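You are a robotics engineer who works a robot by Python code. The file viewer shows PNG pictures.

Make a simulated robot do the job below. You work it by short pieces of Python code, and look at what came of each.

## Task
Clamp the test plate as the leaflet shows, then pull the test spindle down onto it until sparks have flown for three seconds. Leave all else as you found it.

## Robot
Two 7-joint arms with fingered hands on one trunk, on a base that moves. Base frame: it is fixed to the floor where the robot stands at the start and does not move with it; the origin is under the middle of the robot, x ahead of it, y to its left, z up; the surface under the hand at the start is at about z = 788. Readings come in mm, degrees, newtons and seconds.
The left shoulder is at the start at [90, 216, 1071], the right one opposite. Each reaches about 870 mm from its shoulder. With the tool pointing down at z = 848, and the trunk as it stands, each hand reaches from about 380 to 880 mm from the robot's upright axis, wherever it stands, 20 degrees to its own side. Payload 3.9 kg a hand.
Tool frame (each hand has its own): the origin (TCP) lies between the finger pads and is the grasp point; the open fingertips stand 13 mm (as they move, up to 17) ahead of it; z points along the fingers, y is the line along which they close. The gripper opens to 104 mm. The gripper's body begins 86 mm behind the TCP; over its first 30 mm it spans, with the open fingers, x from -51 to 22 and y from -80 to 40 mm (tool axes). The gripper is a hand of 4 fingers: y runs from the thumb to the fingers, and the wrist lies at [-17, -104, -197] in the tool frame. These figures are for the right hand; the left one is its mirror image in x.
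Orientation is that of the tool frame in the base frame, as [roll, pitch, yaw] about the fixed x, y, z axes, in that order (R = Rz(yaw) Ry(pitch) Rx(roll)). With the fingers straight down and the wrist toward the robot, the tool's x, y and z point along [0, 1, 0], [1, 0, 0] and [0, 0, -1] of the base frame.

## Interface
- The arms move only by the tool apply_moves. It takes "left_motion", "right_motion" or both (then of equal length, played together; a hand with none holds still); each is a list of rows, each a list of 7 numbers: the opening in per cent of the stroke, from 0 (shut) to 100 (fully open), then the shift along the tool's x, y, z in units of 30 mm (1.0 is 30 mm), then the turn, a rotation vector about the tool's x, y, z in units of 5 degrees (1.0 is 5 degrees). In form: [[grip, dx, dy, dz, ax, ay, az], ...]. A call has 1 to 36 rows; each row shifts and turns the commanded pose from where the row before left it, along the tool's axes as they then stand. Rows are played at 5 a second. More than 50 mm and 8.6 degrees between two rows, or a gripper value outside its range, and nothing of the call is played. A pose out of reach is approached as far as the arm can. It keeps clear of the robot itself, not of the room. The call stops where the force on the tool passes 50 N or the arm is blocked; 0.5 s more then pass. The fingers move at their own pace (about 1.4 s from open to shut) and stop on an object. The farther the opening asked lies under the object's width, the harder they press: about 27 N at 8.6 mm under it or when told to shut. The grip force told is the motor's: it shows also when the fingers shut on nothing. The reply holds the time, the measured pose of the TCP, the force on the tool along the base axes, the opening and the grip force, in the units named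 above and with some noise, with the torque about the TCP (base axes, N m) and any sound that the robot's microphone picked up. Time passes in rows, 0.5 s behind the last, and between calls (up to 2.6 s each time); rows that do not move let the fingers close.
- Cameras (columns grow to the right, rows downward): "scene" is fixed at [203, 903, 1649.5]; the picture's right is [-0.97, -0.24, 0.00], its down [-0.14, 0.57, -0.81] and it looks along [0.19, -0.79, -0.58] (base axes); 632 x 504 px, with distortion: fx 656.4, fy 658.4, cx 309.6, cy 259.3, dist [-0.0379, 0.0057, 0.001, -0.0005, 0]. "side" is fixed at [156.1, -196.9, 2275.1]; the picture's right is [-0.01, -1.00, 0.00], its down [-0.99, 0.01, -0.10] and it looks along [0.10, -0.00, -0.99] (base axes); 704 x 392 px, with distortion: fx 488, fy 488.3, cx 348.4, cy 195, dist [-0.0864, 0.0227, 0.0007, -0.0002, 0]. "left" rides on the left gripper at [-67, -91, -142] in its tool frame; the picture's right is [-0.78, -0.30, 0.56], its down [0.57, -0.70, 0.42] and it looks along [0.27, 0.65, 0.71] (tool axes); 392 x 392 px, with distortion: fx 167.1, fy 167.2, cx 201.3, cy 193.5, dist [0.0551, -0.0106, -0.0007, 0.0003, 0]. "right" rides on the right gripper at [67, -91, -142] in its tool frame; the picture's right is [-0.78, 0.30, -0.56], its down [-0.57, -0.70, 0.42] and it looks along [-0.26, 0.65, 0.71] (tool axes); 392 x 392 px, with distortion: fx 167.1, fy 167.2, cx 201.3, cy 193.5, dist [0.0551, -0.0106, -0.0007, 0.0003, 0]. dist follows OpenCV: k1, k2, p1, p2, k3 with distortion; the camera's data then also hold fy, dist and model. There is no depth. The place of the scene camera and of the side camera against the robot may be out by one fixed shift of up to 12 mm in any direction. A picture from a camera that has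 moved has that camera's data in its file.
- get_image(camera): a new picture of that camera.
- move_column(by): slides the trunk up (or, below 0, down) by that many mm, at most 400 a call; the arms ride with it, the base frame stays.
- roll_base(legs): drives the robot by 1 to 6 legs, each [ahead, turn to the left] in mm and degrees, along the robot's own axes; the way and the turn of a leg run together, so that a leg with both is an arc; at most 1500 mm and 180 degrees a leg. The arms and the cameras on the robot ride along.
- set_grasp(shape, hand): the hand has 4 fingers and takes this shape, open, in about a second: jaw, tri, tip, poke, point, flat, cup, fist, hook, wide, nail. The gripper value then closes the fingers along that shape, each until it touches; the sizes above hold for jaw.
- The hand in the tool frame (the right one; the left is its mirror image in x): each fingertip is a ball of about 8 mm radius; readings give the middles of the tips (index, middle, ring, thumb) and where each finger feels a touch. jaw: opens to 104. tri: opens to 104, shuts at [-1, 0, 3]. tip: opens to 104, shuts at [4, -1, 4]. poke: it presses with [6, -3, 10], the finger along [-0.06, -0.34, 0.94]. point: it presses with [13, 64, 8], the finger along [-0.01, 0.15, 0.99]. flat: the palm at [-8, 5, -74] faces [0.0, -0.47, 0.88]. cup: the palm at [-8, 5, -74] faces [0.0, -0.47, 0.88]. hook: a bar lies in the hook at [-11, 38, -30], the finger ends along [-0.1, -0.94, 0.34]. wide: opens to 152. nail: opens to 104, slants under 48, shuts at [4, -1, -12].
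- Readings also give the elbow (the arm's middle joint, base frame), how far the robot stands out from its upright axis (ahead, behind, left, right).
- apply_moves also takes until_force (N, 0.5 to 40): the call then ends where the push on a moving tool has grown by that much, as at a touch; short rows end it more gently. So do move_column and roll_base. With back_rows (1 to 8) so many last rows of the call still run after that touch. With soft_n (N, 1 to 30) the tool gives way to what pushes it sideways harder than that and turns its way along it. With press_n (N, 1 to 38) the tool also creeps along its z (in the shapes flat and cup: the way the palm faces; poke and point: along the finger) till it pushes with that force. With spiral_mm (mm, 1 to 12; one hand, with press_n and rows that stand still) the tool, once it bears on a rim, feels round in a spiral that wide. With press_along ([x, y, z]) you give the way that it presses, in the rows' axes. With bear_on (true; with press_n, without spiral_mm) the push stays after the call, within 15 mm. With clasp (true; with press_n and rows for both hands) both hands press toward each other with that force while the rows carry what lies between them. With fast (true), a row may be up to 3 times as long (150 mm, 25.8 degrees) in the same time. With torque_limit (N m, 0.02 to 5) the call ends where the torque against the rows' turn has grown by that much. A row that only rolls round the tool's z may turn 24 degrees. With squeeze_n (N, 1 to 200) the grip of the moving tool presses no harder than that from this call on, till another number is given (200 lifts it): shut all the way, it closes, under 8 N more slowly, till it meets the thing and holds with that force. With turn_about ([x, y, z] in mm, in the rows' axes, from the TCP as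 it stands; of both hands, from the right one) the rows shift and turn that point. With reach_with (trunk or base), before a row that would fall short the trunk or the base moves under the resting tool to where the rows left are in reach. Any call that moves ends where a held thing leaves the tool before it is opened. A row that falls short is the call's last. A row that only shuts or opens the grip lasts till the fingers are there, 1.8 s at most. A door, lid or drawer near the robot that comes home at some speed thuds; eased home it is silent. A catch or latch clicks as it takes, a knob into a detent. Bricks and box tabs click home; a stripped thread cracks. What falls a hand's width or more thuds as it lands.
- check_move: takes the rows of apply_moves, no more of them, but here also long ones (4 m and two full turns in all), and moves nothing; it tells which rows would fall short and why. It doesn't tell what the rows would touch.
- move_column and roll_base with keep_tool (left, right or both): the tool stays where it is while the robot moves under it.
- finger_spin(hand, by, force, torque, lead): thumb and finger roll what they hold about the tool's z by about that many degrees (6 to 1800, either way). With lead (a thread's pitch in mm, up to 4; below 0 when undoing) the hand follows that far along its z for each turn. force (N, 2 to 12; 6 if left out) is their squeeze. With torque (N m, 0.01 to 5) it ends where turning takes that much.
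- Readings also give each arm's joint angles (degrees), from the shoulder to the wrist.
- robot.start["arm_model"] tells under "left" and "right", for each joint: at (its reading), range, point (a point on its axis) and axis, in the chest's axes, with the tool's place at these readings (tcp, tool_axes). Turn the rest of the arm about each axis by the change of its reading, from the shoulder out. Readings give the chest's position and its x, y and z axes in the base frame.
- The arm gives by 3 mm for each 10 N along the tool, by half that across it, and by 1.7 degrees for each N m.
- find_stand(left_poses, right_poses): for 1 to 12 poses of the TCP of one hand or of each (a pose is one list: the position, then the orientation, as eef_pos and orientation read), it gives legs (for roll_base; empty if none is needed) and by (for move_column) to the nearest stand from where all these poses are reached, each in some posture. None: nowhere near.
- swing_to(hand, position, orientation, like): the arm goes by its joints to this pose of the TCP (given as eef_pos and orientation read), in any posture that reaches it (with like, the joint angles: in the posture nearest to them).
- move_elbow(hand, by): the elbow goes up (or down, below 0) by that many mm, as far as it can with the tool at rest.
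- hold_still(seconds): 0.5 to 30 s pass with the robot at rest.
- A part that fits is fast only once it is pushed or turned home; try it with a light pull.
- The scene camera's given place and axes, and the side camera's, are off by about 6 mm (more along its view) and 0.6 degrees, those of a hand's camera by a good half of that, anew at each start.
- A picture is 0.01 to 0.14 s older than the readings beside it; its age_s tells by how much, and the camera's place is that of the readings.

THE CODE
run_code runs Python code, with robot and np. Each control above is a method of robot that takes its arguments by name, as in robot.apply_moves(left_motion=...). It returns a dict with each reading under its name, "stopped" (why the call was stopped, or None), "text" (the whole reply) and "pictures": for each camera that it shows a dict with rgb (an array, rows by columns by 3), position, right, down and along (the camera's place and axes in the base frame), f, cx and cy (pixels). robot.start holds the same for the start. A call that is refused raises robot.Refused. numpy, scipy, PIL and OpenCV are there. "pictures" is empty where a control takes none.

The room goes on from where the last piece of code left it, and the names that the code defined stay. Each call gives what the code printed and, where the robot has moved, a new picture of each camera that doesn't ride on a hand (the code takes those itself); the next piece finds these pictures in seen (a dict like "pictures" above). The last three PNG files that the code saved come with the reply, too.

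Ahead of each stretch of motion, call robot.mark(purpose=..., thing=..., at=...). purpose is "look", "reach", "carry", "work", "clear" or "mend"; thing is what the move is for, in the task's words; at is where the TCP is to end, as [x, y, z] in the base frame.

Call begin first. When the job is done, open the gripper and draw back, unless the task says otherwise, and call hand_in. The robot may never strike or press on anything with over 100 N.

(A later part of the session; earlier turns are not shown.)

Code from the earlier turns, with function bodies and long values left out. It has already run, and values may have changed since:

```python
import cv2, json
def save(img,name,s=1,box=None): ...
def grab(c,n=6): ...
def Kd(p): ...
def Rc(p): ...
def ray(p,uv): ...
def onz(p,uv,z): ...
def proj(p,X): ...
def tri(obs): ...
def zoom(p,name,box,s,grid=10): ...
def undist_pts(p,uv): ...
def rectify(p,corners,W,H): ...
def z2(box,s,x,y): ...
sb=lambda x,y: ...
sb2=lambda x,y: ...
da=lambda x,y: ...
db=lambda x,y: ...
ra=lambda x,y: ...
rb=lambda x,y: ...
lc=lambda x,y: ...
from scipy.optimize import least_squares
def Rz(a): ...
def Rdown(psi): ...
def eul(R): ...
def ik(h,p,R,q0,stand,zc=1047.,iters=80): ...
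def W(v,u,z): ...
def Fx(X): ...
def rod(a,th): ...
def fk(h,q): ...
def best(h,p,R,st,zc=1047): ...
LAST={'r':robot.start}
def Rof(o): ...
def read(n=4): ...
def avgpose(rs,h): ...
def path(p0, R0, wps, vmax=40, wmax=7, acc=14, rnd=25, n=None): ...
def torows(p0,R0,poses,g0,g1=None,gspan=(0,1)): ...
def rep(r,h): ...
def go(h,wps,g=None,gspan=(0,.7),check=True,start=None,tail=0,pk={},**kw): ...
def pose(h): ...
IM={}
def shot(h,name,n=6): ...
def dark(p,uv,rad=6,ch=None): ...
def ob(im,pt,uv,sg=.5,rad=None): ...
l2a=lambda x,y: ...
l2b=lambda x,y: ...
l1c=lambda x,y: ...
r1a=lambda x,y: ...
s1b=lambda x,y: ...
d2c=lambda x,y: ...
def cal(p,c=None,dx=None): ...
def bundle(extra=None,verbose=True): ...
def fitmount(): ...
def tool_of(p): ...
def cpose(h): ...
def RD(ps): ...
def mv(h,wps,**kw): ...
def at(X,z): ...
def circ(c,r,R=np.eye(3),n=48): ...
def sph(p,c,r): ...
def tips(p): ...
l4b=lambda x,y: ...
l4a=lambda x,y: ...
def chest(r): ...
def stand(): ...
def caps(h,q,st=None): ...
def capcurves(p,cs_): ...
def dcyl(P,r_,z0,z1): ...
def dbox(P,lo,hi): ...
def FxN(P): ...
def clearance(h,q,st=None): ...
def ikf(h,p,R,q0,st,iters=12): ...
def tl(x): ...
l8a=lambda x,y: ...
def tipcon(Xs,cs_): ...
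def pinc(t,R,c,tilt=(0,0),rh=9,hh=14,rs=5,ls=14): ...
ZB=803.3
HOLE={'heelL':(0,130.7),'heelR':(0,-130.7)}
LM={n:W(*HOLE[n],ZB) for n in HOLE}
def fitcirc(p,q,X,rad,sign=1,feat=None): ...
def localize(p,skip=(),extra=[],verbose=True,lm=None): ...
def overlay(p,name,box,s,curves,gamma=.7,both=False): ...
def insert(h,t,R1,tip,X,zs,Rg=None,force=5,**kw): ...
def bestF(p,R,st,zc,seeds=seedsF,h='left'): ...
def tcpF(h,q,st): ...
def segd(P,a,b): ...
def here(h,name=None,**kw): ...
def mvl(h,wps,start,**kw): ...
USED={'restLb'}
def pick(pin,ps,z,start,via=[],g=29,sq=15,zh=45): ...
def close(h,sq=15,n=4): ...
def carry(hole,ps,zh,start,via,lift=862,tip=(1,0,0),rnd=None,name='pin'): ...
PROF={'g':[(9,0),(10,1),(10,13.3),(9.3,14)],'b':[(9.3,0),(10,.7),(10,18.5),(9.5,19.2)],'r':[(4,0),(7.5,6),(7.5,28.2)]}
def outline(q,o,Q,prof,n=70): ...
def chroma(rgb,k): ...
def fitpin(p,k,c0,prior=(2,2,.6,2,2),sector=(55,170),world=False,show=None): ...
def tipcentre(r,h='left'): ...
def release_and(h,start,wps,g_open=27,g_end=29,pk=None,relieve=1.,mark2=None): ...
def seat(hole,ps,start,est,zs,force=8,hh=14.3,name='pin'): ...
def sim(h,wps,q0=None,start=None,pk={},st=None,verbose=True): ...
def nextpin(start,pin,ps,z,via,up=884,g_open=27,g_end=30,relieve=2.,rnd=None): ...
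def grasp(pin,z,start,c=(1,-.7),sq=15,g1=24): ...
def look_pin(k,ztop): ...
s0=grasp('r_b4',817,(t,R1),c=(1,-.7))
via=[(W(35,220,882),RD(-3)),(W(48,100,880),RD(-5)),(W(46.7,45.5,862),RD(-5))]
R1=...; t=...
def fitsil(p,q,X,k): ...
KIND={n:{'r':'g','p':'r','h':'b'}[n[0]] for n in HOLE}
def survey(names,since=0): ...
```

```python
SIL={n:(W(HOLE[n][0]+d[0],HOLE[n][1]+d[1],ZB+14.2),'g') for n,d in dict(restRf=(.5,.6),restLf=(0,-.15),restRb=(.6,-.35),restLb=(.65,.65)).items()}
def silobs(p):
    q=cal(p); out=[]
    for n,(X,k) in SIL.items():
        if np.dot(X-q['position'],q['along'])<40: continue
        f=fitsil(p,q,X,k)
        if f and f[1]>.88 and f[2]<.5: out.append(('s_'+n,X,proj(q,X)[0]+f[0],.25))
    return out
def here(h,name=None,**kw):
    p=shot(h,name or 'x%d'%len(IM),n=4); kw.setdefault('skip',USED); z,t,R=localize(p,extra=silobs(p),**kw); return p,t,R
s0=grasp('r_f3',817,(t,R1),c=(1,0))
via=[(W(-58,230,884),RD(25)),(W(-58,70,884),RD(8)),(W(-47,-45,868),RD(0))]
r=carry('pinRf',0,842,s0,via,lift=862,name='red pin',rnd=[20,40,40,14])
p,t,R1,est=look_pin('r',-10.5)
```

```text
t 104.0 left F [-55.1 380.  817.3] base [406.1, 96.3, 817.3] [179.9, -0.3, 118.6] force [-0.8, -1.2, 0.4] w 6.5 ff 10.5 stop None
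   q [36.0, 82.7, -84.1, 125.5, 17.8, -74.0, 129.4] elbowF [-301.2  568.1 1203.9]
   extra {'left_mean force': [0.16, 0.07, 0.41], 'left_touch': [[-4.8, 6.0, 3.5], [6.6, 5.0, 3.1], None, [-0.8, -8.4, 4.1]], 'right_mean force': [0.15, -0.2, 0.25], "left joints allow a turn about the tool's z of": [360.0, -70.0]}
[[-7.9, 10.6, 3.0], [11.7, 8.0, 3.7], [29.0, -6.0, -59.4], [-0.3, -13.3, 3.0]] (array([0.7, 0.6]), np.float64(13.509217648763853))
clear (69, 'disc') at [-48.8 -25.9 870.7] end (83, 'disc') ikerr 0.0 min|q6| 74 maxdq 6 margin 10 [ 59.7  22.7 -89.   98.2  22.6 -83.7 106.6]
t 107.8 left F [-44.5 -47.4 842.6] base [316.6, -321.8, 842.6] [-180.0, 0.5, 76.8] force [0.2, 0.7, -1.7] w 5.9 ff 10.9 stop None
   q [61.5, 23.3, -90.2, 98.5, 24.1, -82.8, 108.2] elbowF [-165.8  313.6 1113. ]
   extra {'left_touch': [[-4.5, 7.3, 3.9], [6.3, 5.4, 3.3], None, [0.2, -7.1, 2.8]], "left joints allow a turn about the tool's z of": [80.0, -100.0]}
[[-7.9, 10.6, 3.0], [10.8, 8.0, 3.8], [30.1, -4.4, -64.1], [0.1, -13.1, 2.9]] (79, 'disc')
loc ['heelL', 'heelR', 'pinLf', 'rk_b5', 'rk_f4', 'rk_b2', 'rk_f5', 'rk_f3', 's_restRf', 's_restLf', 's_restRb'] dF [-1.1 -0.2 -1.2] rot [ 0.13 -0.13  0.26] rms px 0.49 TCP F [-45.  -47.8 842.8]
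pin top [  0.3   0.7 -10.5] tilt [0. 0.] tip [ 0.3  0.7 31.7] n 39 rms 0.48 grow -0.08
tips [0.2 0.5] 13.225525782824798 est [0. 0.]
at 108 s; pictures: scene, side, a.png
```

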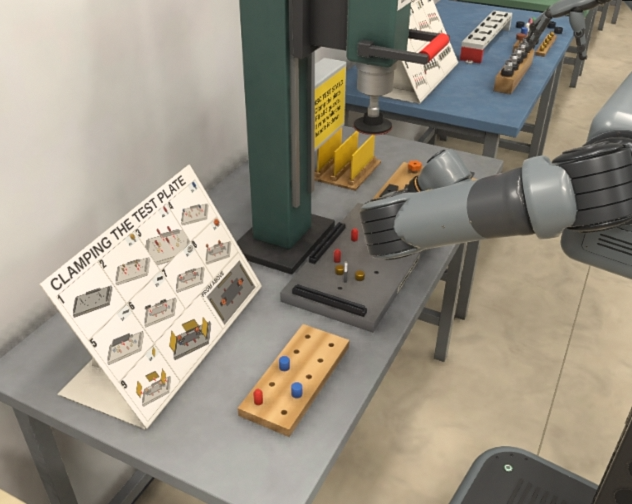

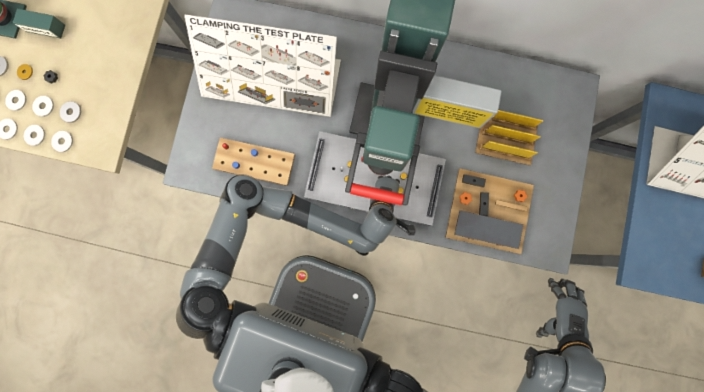

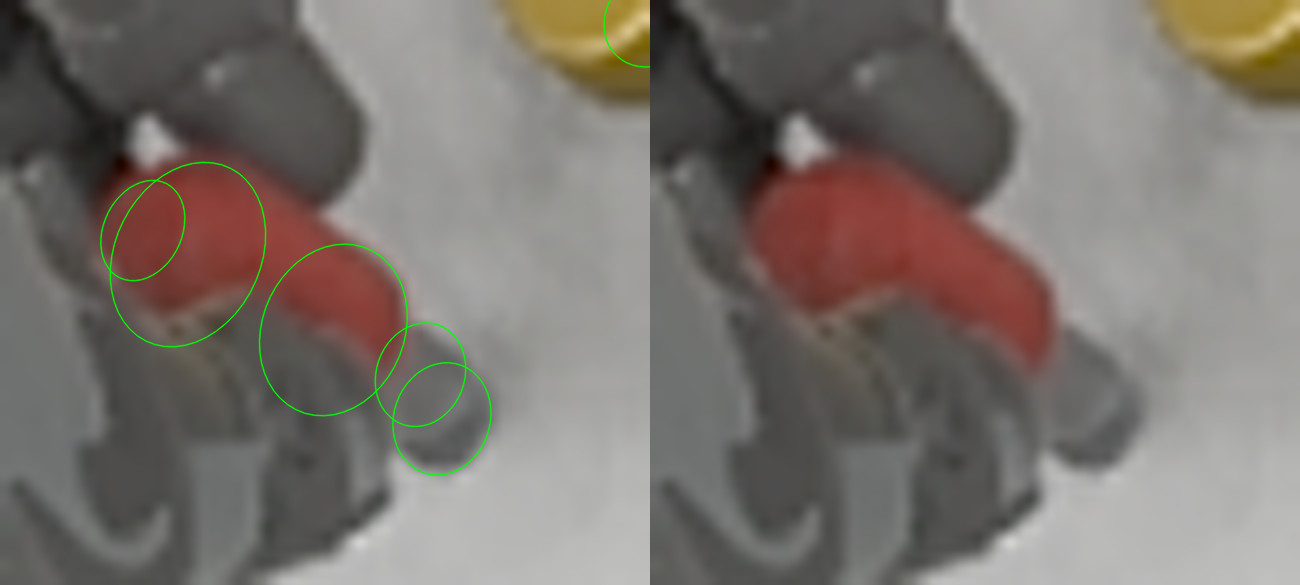

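```python
def here(h,name=None,**kw):
    p=shot(h,name or 'x%d'%len(IM),n=4); near=Fx(tool_of(p)[0])[1]<230
    sk=set(USED)|{n for n in LM if n.startswith('rk_')==near}
    z,t,R=localize(p,skip=sk,extra=silobs(p) if near else []); return p,t,R
p,t,R1=here('left')
p,t,R1=seat('pinRf',0,(t,R1),(-.2,-.2),[840,837,834,830,826,822,818],hh=28.2,name='red pin')
```

```text
loc ['heelL', 'heelR', 'pinLf', 's_restRf', 's_restLf', 's_restRb'] dF [-1.2  0.1 -1. ] rot [-0.03  0.01  0.12] rms px 0.05 TCP F [-45.1 -47.6 843. ]
t 109.7 left F [-44.3 -45.5 821.8] base [317.2, -319.9, 821.8] [179.6, -0.2, 76.3] force [-2.2, 0.1, 7.4] w 6.7 ff 15.2 stop None
   q [59.9, 22.1, -91.9, 95.5, 21.9, -80.8, 108.4] elbowF [-168.8  309.  1105.2]
   extra {'left_touch': [[-5.2, 5.9, 4.6], [6.2, 3.9, 3.6], None, [0.8, -8.3, 2.8]], "left joints allow a turn about the tool's z of": [160.0, -80.0]}
  cam-TCP [-44.3 -47.  820.2] [[-7.5, 10.1, 4.0], [11.8, 6.7, 2.4], [30.1, -4.4, -64.1], [0.3, -14.2, 3.2]] [0.0, -0.03, 0.0]
loc ['heelL', 'heelR', 'pinLf', 's_restRf', 's_restLf', 's_restRb'] dF [-2.1  1.1  0.8] rot [-0.02 -0.    0.08] rms px 0.09 TCP F [-46.4 -46.  821. ]
seated top in tool [  0.1  -0.3 -10.5]
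at 110 s; pictures: scene, side, a.png
```

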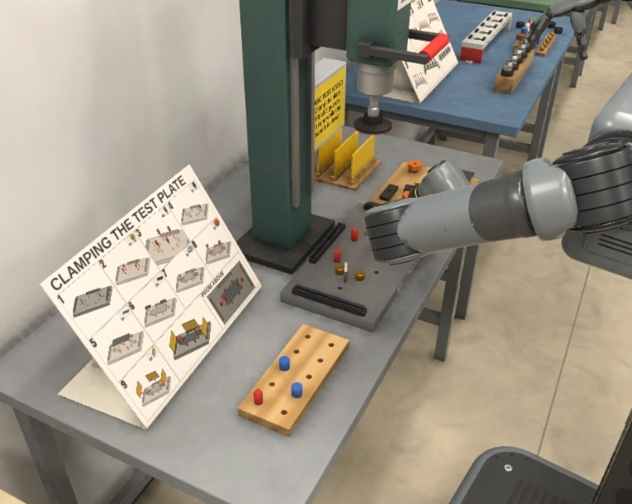

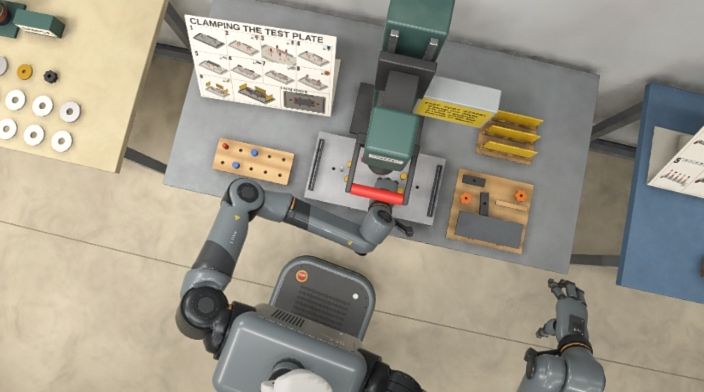

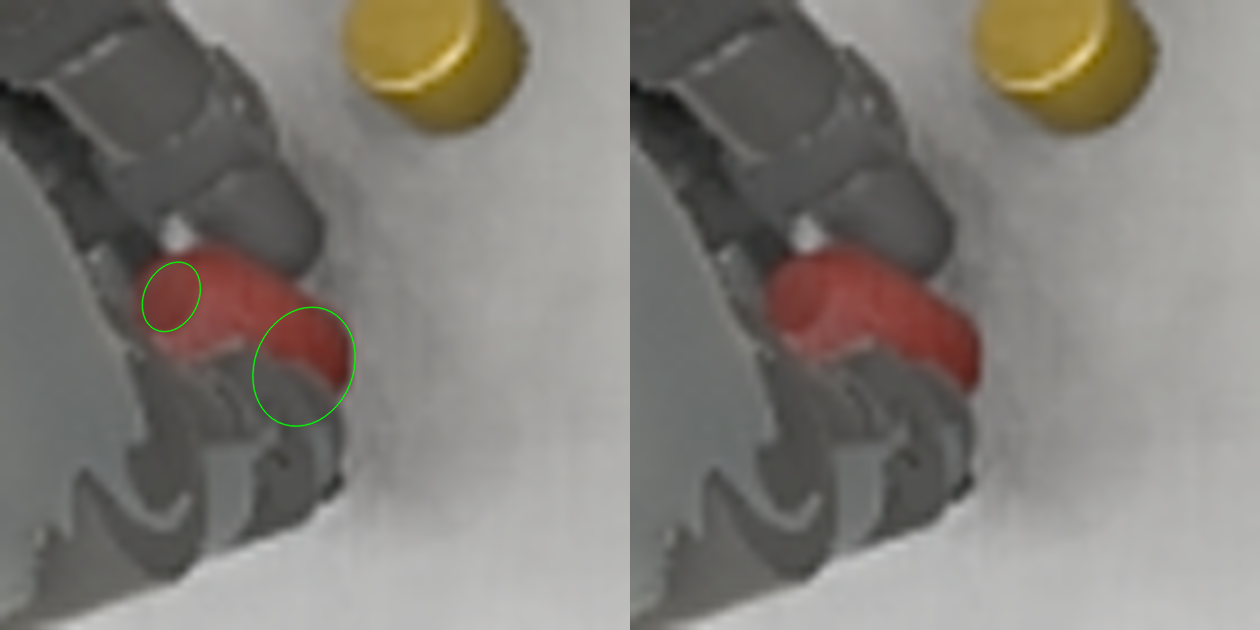

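```python
p,t,R1=nextpin((t,R1),'r_b1',15,817,[(W(-55,60,882),RD(3)),(W(-40,260,882),RD(10))],up=862,g_open=24,g_end=28,relieve=2.5,rnd=[12,35,45,22])
```

```text
clear (71, 'disc') at [-49.3  -9.6 868.9] end (338, 'handle') ikerr 0.0 min|q6| 33 maxdq 7 margin 11 [ 35.6  93.9 -86.5 110.6   9.6 -33.4 109.4]
t 114.8 left F [ -2.7 472.1 817.6] base [478.5, 173.6, 817.6] [-180.0, -0.3, 91.5] force [0.0, -0.4, -1.1] w 28.2 ff 0.0 stop None
   q [37.3, 93.9, -88.5, 110.4, 9.5, -33.5, 109.7] elbowF [-333.8  582.  1253.8]
   extra {"left joints allow a turn about the tool's z of": [360.0, -120.0]}
loc ['rk_b2', 'rk_f1', 'rk_b4', 'rk_f3'] dF [-0.5  0.1 -0.7] rot [-0.09 -0.05 -0.14] rms px 0.23 TCP F [ -3.4 471.9 817. ]
pin in tool [ 0.4 -2.1 -9.9]
at 115 s; pictures: scene, side, a.png
```

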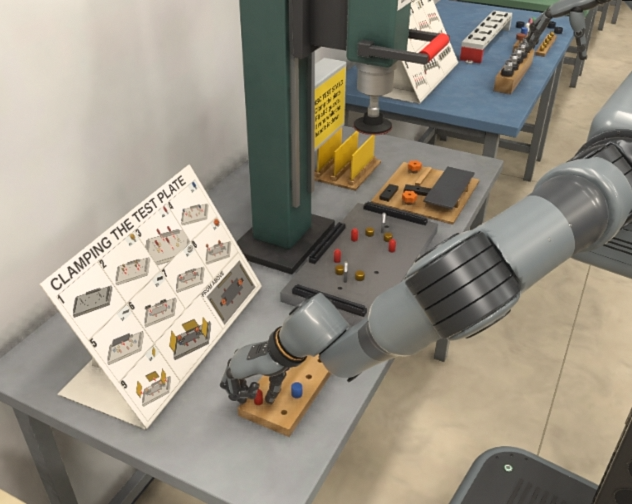

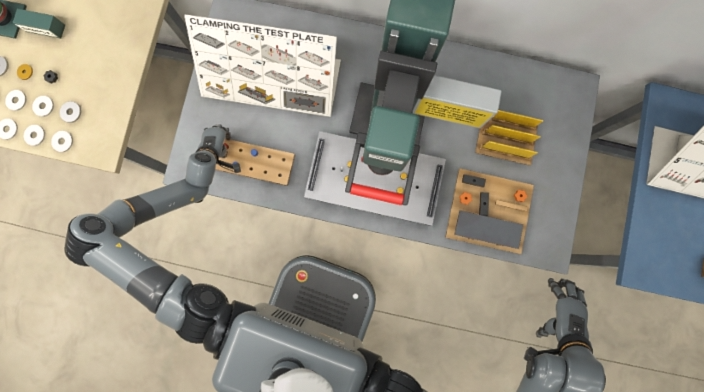

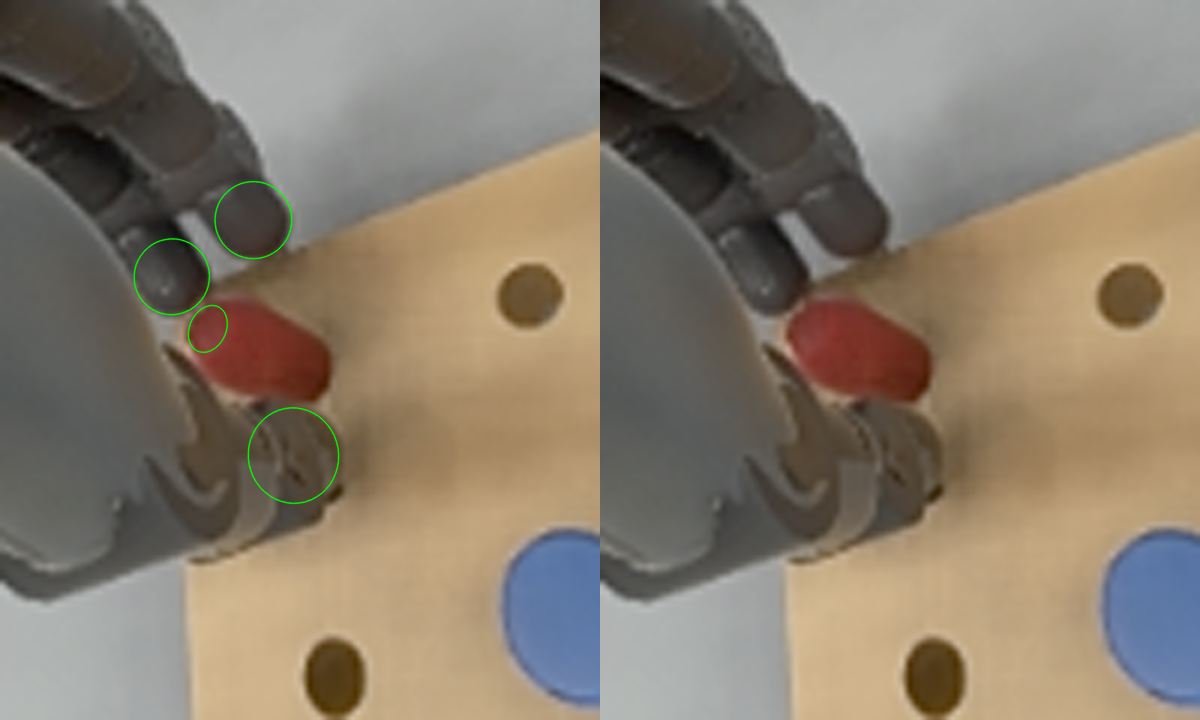

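```python
s0=grasp('r_b1',817,(t,R1),c=(1,-.3))
via=[(W(-35,300,880),RD(8)),(W(-55,110,882),RD(-3)),(W(-47,46,874),RD(-6))]
r=carry('pinLf',-6,842,s0,via,lift=864,name='red pin',rnd=[20,45,30,14])
p,t,R1,est=look_pin('r',-10.5)
```

```text
t 116.7 left F [ -4.9 471.7 817.3] base [476.3, 173.7, 817.3] [-180.0, -0.3, 91.5] force [0.3, 0.7, 0.7] w 9.6 ff 10.9 stop None
   q [37.1, 94.1, -88.5, 110.8, 9.1, -33.7, 110.1] elbowF [-333.1  581.5 1249.3]
   extra {'left_mean force': [-0.06, 0.09, 0.47], 'left_touch': [[-4.9, 6.6, 4.4], [6.1, 4.6, 2.6], None, [0.3, -7.4, 3.7]], 'right_mean force': [-0.05, -0.18, 0.1], "left joints allow a turn about the tool's z of": [360.0, -120.0]}
[[-7.7, 12.2, 4.2], [10.9, 8.7, 3.0], [30.1, -7.3, -56.4], [-0.1, -13.8, 2.3]] (array([-0.3,  0.6]), np.float64(14.048178233892887))
clear (83, 'disc') at [-46.9  45.6 861.4] end (91, 'disc') ikerr 0.0 min|q6| 34 maxdq 7 margin 11 [ 54.4  41.7 -89.5 113.3  16.7 -76.4 101.1]
t 120.6 left F [-46.2  45.1 841.9] base [336.5, -231.4, 841.9] [-179.4, -0.1, 70.6] force [0.6, 0.4, -0.9] w 7.4 ff 10.2 stop None
   q [56.4, 42.1, -90.5, 113.6, 18.7, -76.0, 101.8] elbowF [-179.8  409.8 1128. ]
   extra {'left_touch': [[-4.4, 6.9, 3.7], [7.0, 4.9, 3.2], None, [-0.3, -6.8, 2.8]], "left joints allow a turn about the tool's z of": [90.0, -90.0]}
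[[-8.1, 10.3, 4.5], [10.9, 8.7, 3.0], [30.6, -4.7, -64.3], [0.4, -13.5, 2.5]] (87, 'disc')
loc ['heelR', 's_restRf', 's_restRb'] dF [-0.4  1.1 -0.5] rot [ 0.07  0.01 -0.04] rms px 0.05 TCP F [-46.9  44.8 841.8]
pin top [  0.9   1.3 -10.5] tilt [0. 0.] tip [ 1.   1.3 31.7] n 36 rms 0.51 grow -0.09
tips [0.6 0.4] 13.490422342676117 est [0.6 0.4]
at 121 s; pictures: scene, side, a.png
```

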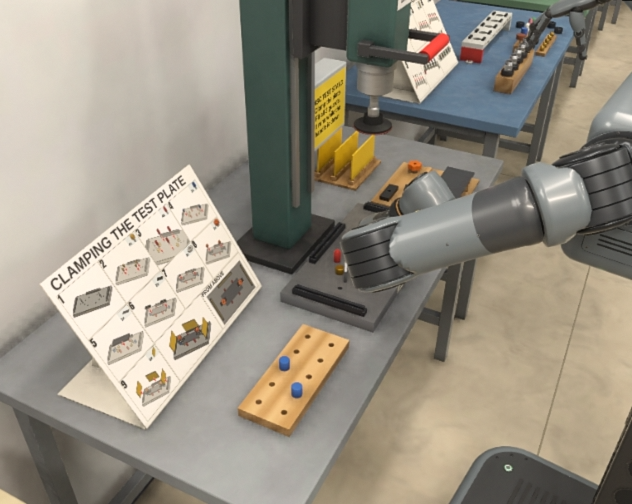

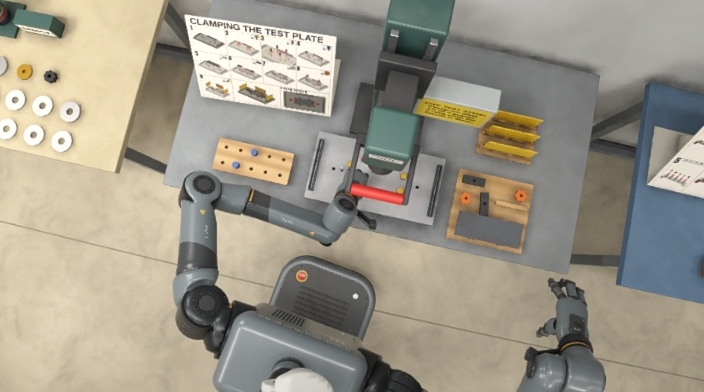

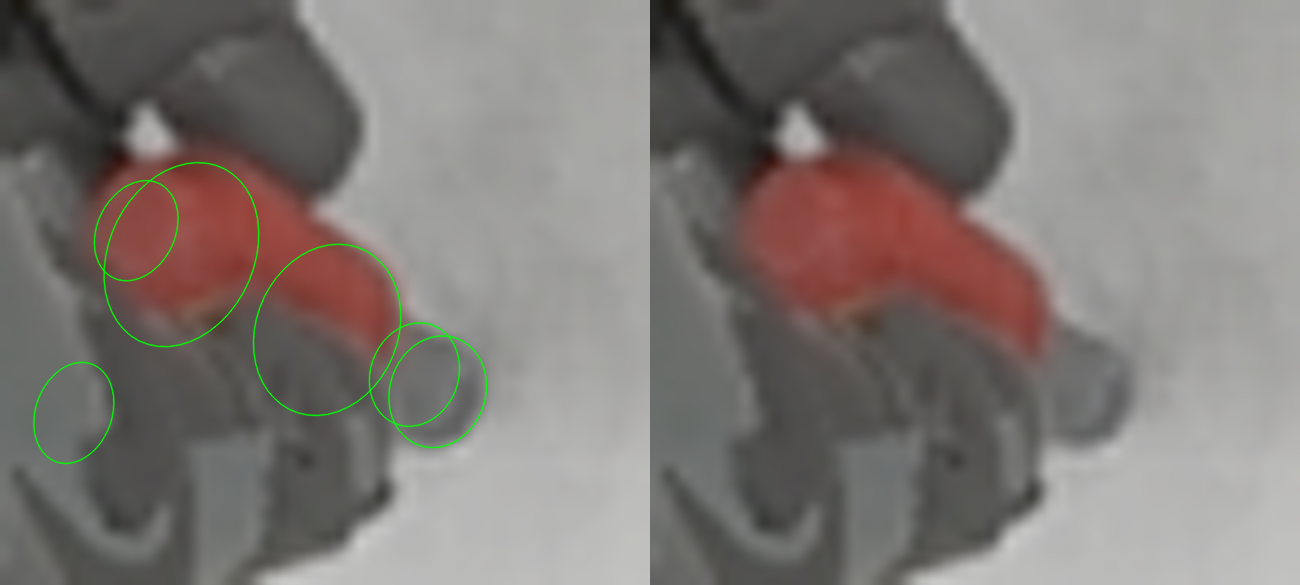

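```python
p,t,R1=seat('pinLf',-6,(t,R1),(.5,.3),[839.5,837,834,830,826,822,818],hh=28.2,name='red pin')
import shutil; shutil.copy('a.png','b.png')
assert t[2]<822.5
p,t,R1=nextpin((t,R1),'b_b3',8,816,[(W(-55,110,880),RD(-3)),(W(-30,260,880),RD(4))],up=866,g_open=24,g_end=31,relieve=2,rnd=[12,30,45,22])
```

```text
t 122.5 left F [-46.2  46.1 820.4] base [336.8, -230.4, 820.4] [179.8, 0.1, 70.6] force [-0.7, 0.3, 4.4] w 8.7 ff 15.0 stop None
   q [54.9, 40.9, -92.7, 110.6, 15.1, -73.7, 103.7] elbowF [-183.2  407.6 1119.1]
   extra {'left_touch': [[-4.5, 6.7, 4.2], [6.9, 4.4, 4.1], None, [0.5, -8.1, 1.8]], "left joints allow a turn about the tool's z of": [280.0, -90.0]}
  cam-TCP [-46.4  46.3 821.2] [[-8.1, 10.3, 4.5], [10.9, 8.0, 3.2], [30.6, -4.7, -64.3], [-1.1, -13.0, 2.1]] [-0.01, -0.02, 0.05]
loc ['heelR', 's_restRf', 's_restRb'] dF [-1.1 -0.1 -0.2] rot [ 0.    0.02 -0.09] rms px 0.07 TCP F [-47.5  46.2 820.9]
seated top in tool [ -0.2   0.9 -10.5]
clear (86, 'disc') at [-48.   49.8 864.5] end (296, 'disc') ikerr 0.0 min|q6| 42 maxdq 7 margin 13 [ 39.   86.5 -87.2 115.7   9.3 -42.2 105.3]
t 126.5 left F [ -3.4 378.6 814.4] base [456.0, 82.9, 814.4] [-179.6, 0.2, 84.5] force [-0.3, 0.3, -0.2] w 32.7 ff 0.0 stop None
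   q [38.9, 86.8, -86.9, 115.7, 9.7, -41.7, 104.9] elbowF [-310.3  571.  1224.4]
   extra {"left joints allow a turn about the tool's z of": [360.0, -110.0]}
loc ['rk_b5', 'rk_f4', 'rk_f1', 'rk_f5', 'rk_b4', 'rk_f3'] dF [ 0.2  0.5 -0.8] rot [-0.07 -0.06 -0.04] rms px 0.25 TCP F [ -5.  378.2 813.7]
pin in tool [ 1.1  0.  -4.3]
at 127 s; pictures: scene, side, b.png, a.png
```

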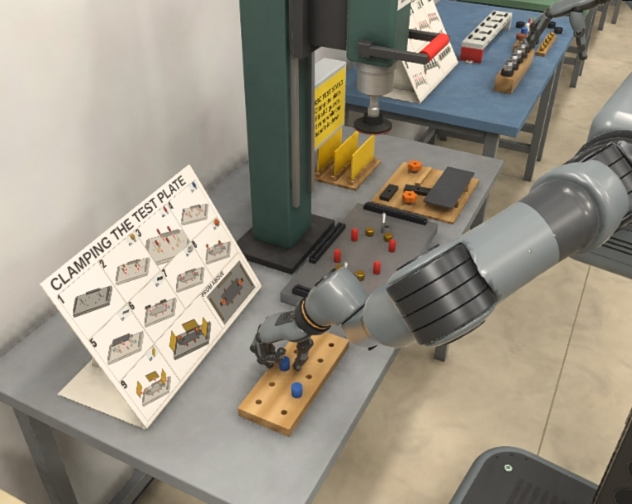

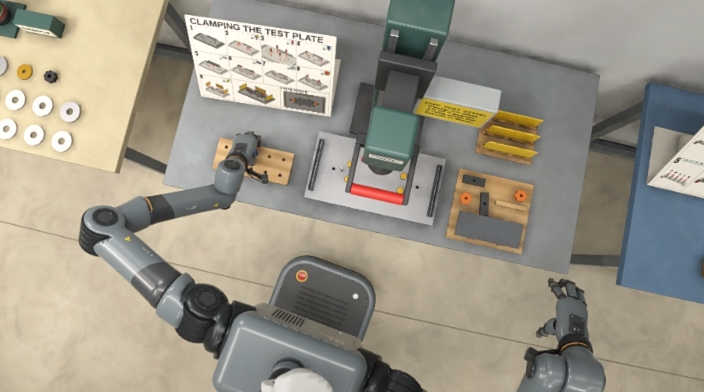

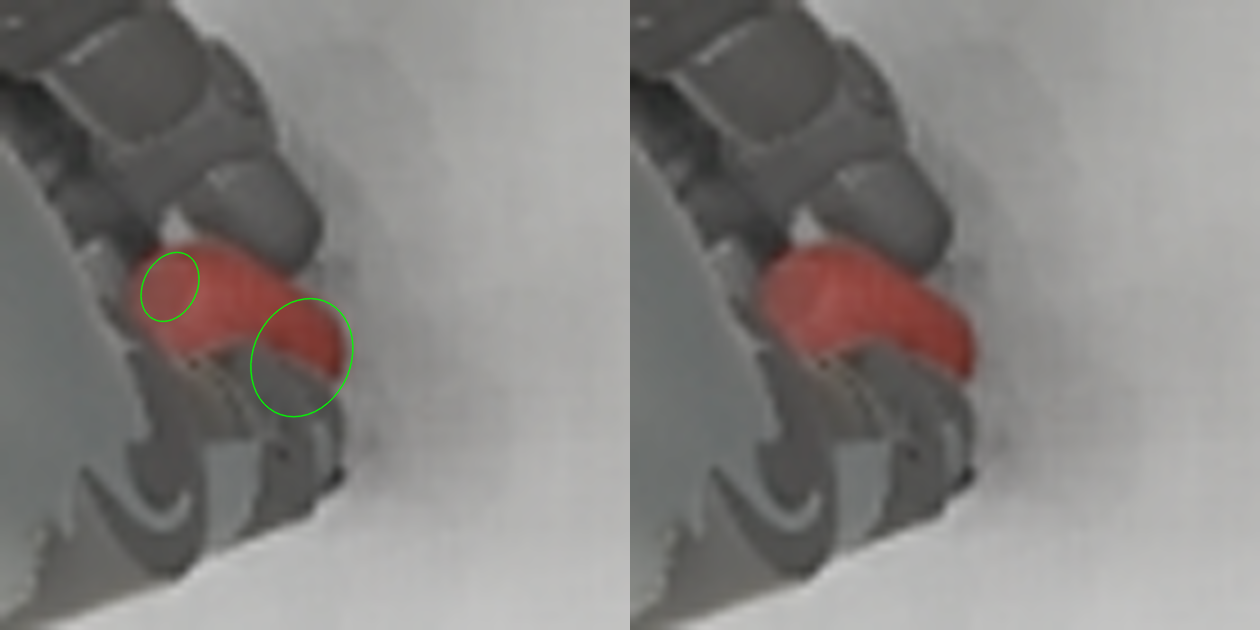

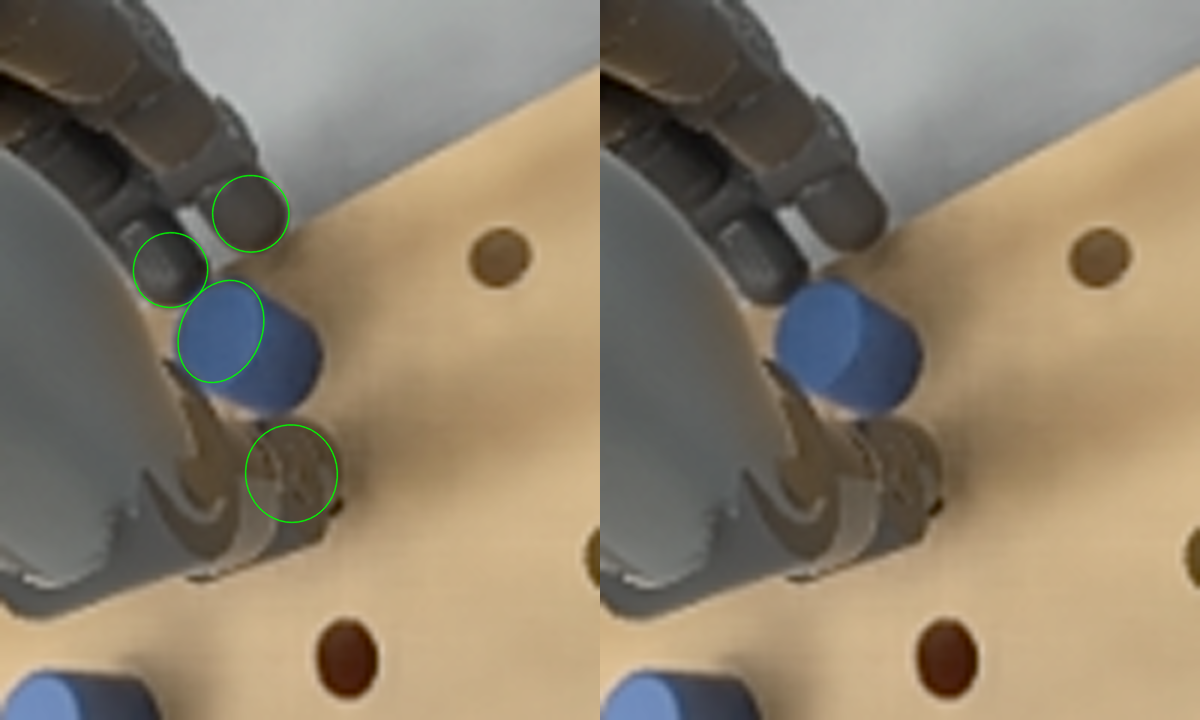

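```python
PROF['b']=[(8.8,0),(9.3,.5),(9.3,19.3)]
via=[(W(-30,260,884),RD(4)),(W(-60,80,884),RD(0)),(W(-58,-125,878),RD(-28))]
sim('left',[(at(t,862),R1)]+via+[(at(LM['heelR'],872),RD(-40)),(at(LM['heelR'],820),RD(-40))],start=(t,R1),pk=dict(rnd=[20,45,40,35,3]))
s0=grasp('b_b3',815.7,(t,R1),c=(1,0),g1=26)
r=carry('heelR',-40,872,s0,via,lift=862,name='blue heel pin',rnd=[20,45,40,35])
p,t,R1,est=look_pin('b',-2.4)
print('stud in tool',R1.T@(W(0,-105.1,854.5)-t))
overlay(p,'b.png',(130,170,260,300),5,[circ(W(0,-105.1,z),4) for z in (854.5,830,803.3)],.6,True)
```

```text
clear (21, 'disc') at [ -10.7 -129.6  873.1] end (55, 'disc') ikerr 0.0 min|q6| 42 maxdq 10 margin 12 [ 65.7  15.7 -91.3  77.   32.2 -46.6  68.2]
t 128.5 left F [ -3.3 379.2 816. ] base [456.3, 83.4, 816.0] [-179.8, 0.2, 84.3] force [-0.7, -0.1, -0.4] w 12.2 ff 15.1 stop None
   q [39.0, 87.0, -86.9, 116.0, 10.0, -41.8, 104.6] elbowF [-310.9  575.9 1223.7]
   extra {'left_mean force': [-0.79, -0.12, 0.31], 'left_touch': [[-4.3, 8.5, 4.1], [7.4, 8.5, 2.4], None, [0.3, -8.7, 2.8]], 'right_mean force': [-0.08, -0.14, -0.01], "left joints allow a turn about the tool's z of": [360.0, -110.0]}
[[-8.3, 11.9, 4.2], [11.2, 12.4, 2.9], [30.6, -7.3, -60.2], [0.1, -15.0, 3.0]] (array([1.8, 0.7]), np.float64(15.367455204645397))
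clear (13, 'disc') at [  -0.6 -131.5  872. ] end (13, 'disc') ikerr 0.0 min|q6| 42 maxdq 7 margin 12 [ 69.7  19.5 -88.3  84.6  36.5 -51.7  67. ]
t 132.9 left F [   2.1 -129.8  870.6] base [342.7, -412.8, 870.6] [180.0, -0.2, 36.6] force [0.4, 0.2, 0.5] w 12.4 ff 14.9 stop None
   q [70.6, 19.9, -89.5, 84.6, 36.8, -50.9, 68.0] elbowF [-150.9  279.8 1154.6]
   extra {'left_touch': [[-4.2, 8.2, 3.2], [8.3, 7.4, 3.0], None, [0.5, -9.4, 2.2]], "left joints allow a turn about the tool's z of": [30.0, -80.0]}
[[-8.3, 11.9, 4.2], [11.2, 11.3, 4.2], [30.2, -3.6, -64.1], [0.4, -14.2, 1.7]] (12, 'disc')
loc ['heelR', 's_restRf', 's_restRb'] dF [-1.1  1.6 -0.1] rot [0.02 0.01 0.02] rms px 0.03 TCP F [   0.6 -130.1  870.4]
pin top [ 1.9  1.8 -2.4] tilt [0. 0.] tip [ 1.9  1.8 30.9] n 42 rms 0.54 grow -0.20
tips [1.1 0.9] 14.753602398253031 est [1.6 0.8]
stud in tool [ 18.7 -16.5  16. ]
at 133 s; pictures: scene, side, a.png, b.png
```

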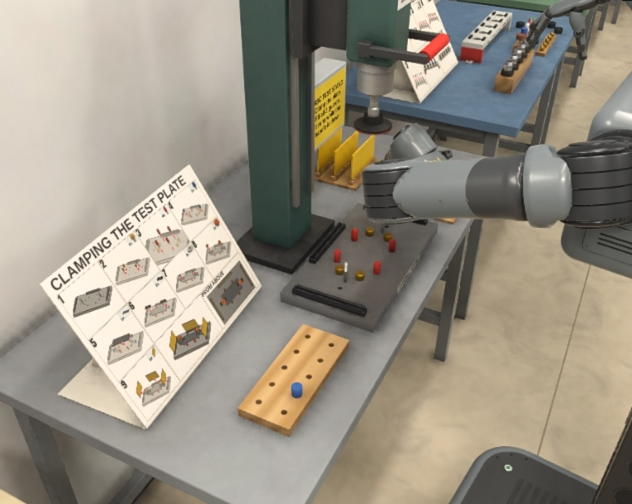

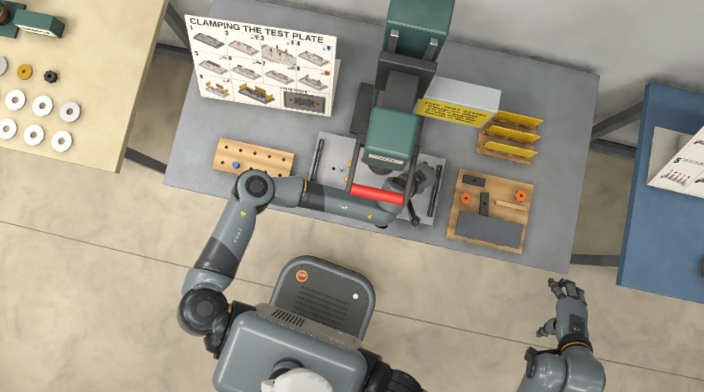

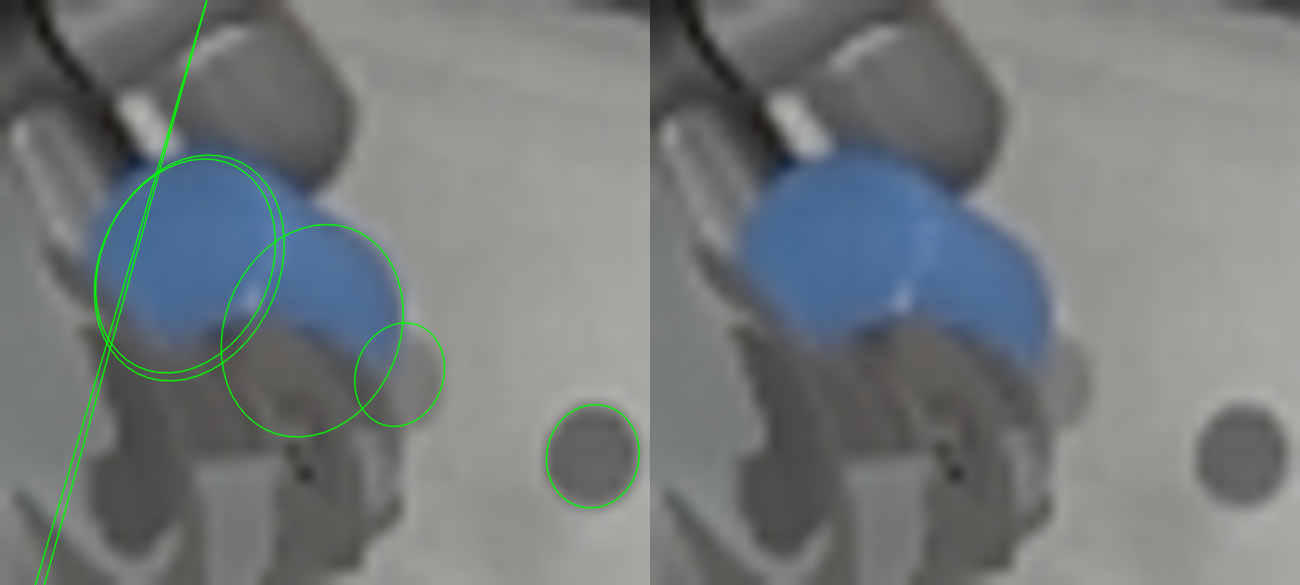

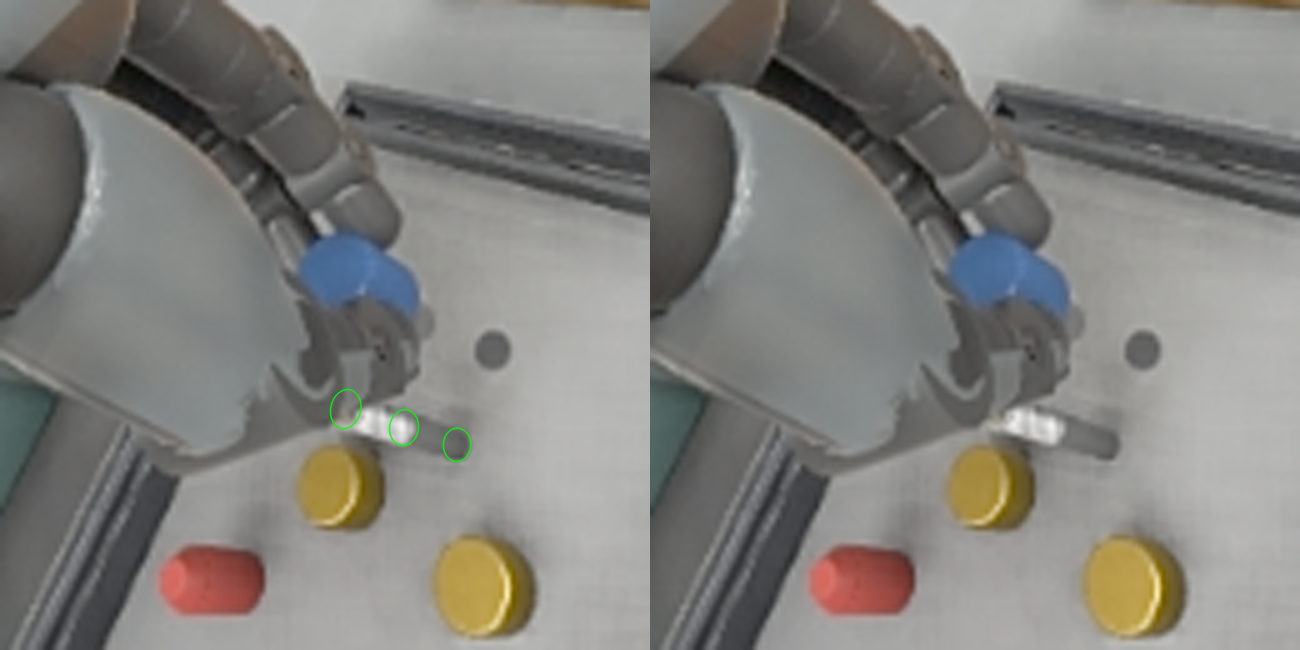

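```python
p,t,R1=seat('heelR',-40,(t,R1),(1.7,.4),[866,859,852,846,841,837,833,829,825,821,817],hh=19.3,name='blue heel pin',force=7)
```

```text
t 135.7 left F [  -1.4 -132.2  821. ] base [338.7, -414.3, 821.0] [-179.7, 0.1, 36.6] force [0.6, 0.7, 5.3] w 12.4 ff 15.5 stop None
   q [67.1, 15.7, -92.7, 77.2, 33.3, -46.0, 69.4] elbowF [-159.5  268.6 1128.9]
   extra {'left_touch': [[-5.4, 8.1, 2.5], [7.4, 7.8, 3.5], None, [-0.1, -8.8, 1.9]], "left joints allow a turn about the tool's z of": [30.0, -70.0]}
  cam-TCP [  -0.8 -132.7  818.6] [[-8.5, 12.1, 2.5], [10.9, 11.8, 3.6], [30.2, -3.6, -64.1], [0.4, -14.2, 1.7]] [-0.05, -0.06, 0.03]
loc ['s_restRf'] dF [-0.8  0.7 -0.1] rot [-0.   -0.    0.01] rms px 0.03 TCP F [  -1.6 -131.9  818.5]
seated top in tool [ 2.   0.5 -4.1]
at 136 s; pictures: scene, side, a.png
```

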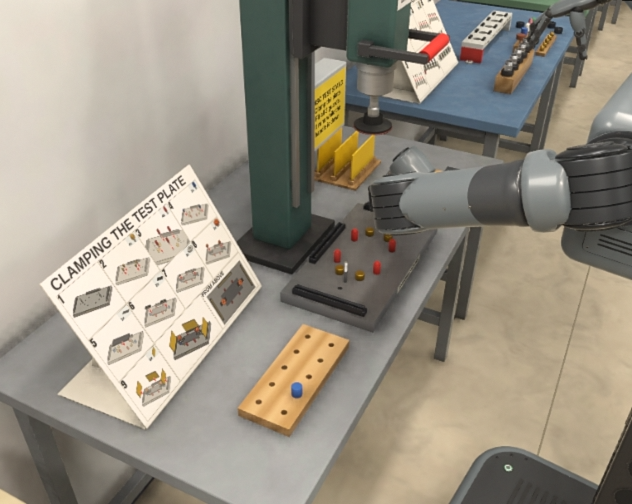

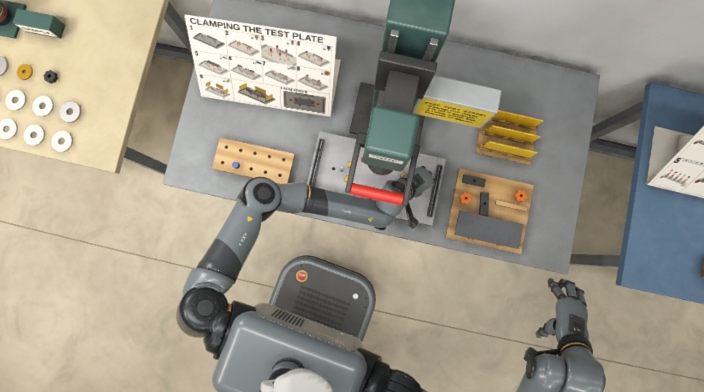

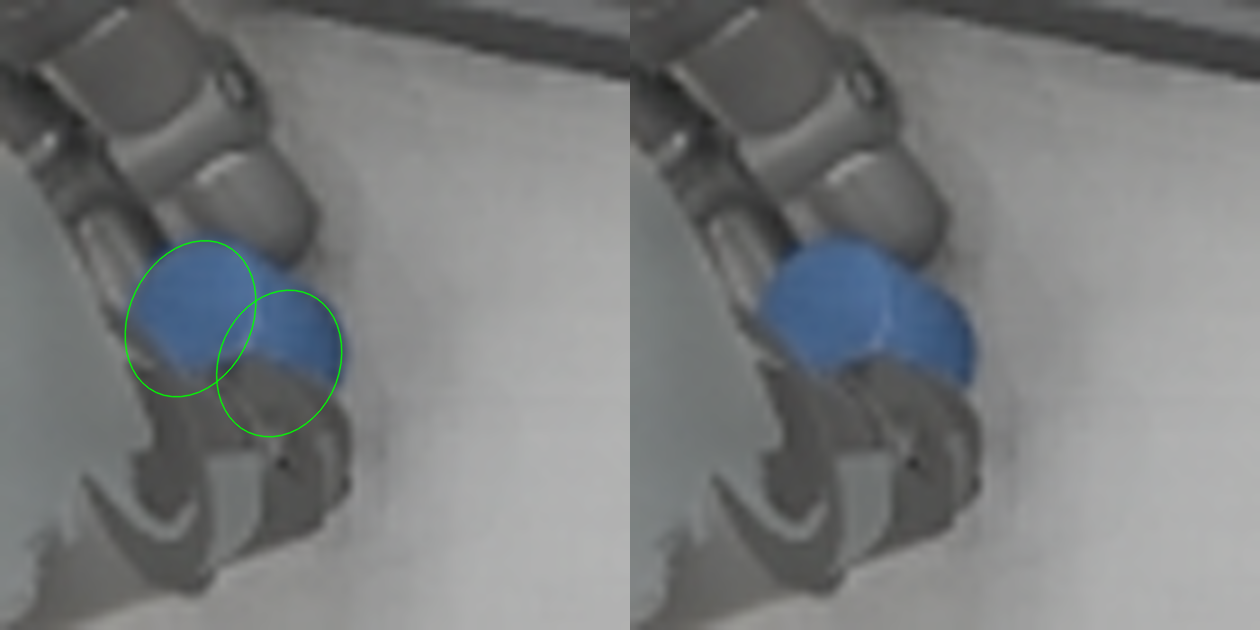

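```python
t=at(t,819.3)
p,t,R1=nextpin((t,R1),'b_f2',25,815.7,[(W(-58,-122,878),RD(-28)),(W(-60,80,880),RD(2)),(W(-58,260,880),RD(15))],up=873,g_open=26,g_end=31,relieve=1.5,rnd=[6,30,40,45,22])
Sx=grab('scene',6); Sx['h']='scene'; zoom(Sx,'b.png',(310,200,430,300),8)
```

```text
clear (19, 'disc') at [  -1.6 -131.9  863.9] end (324, 'disc') ikerr 0.0 min|q6| 47 maxdq 9 margin 8 [ 32.9  93.2 -86.6 123.3   7.2 -51.8 120.6]
t 141.1 left F [-52.9 425.3 814.5] base [418.8, 139.8, 814.5] [-179.8, -0.2, 101.4] force [-0.3, -0.6, 0.8] w 31.9 ff 0.1 stop None
   q [33.6, 93.1, -87.3, 122.8, 7.4, -51.3, 120.2] elbowF [-336.2  581.8 1241.5]
   extra {"left joints allow a turn about the tool's z of": [360.0, -100.0]}
loc ['rk_b5', 'rk_f4', 'rk_b2', 'rk_b4', 'rk_f3', 'rk_b3'] dF [ 0.4 -0.4  1.3] rot [-0.04 -0.06 -0.09] rms px 0.25 TCP F [-53.6 423.9 814.1]
pin in tool [ 2.1 -1.  -3.9]
at 141 s; pictures: scene, side, a.png, b.png
```

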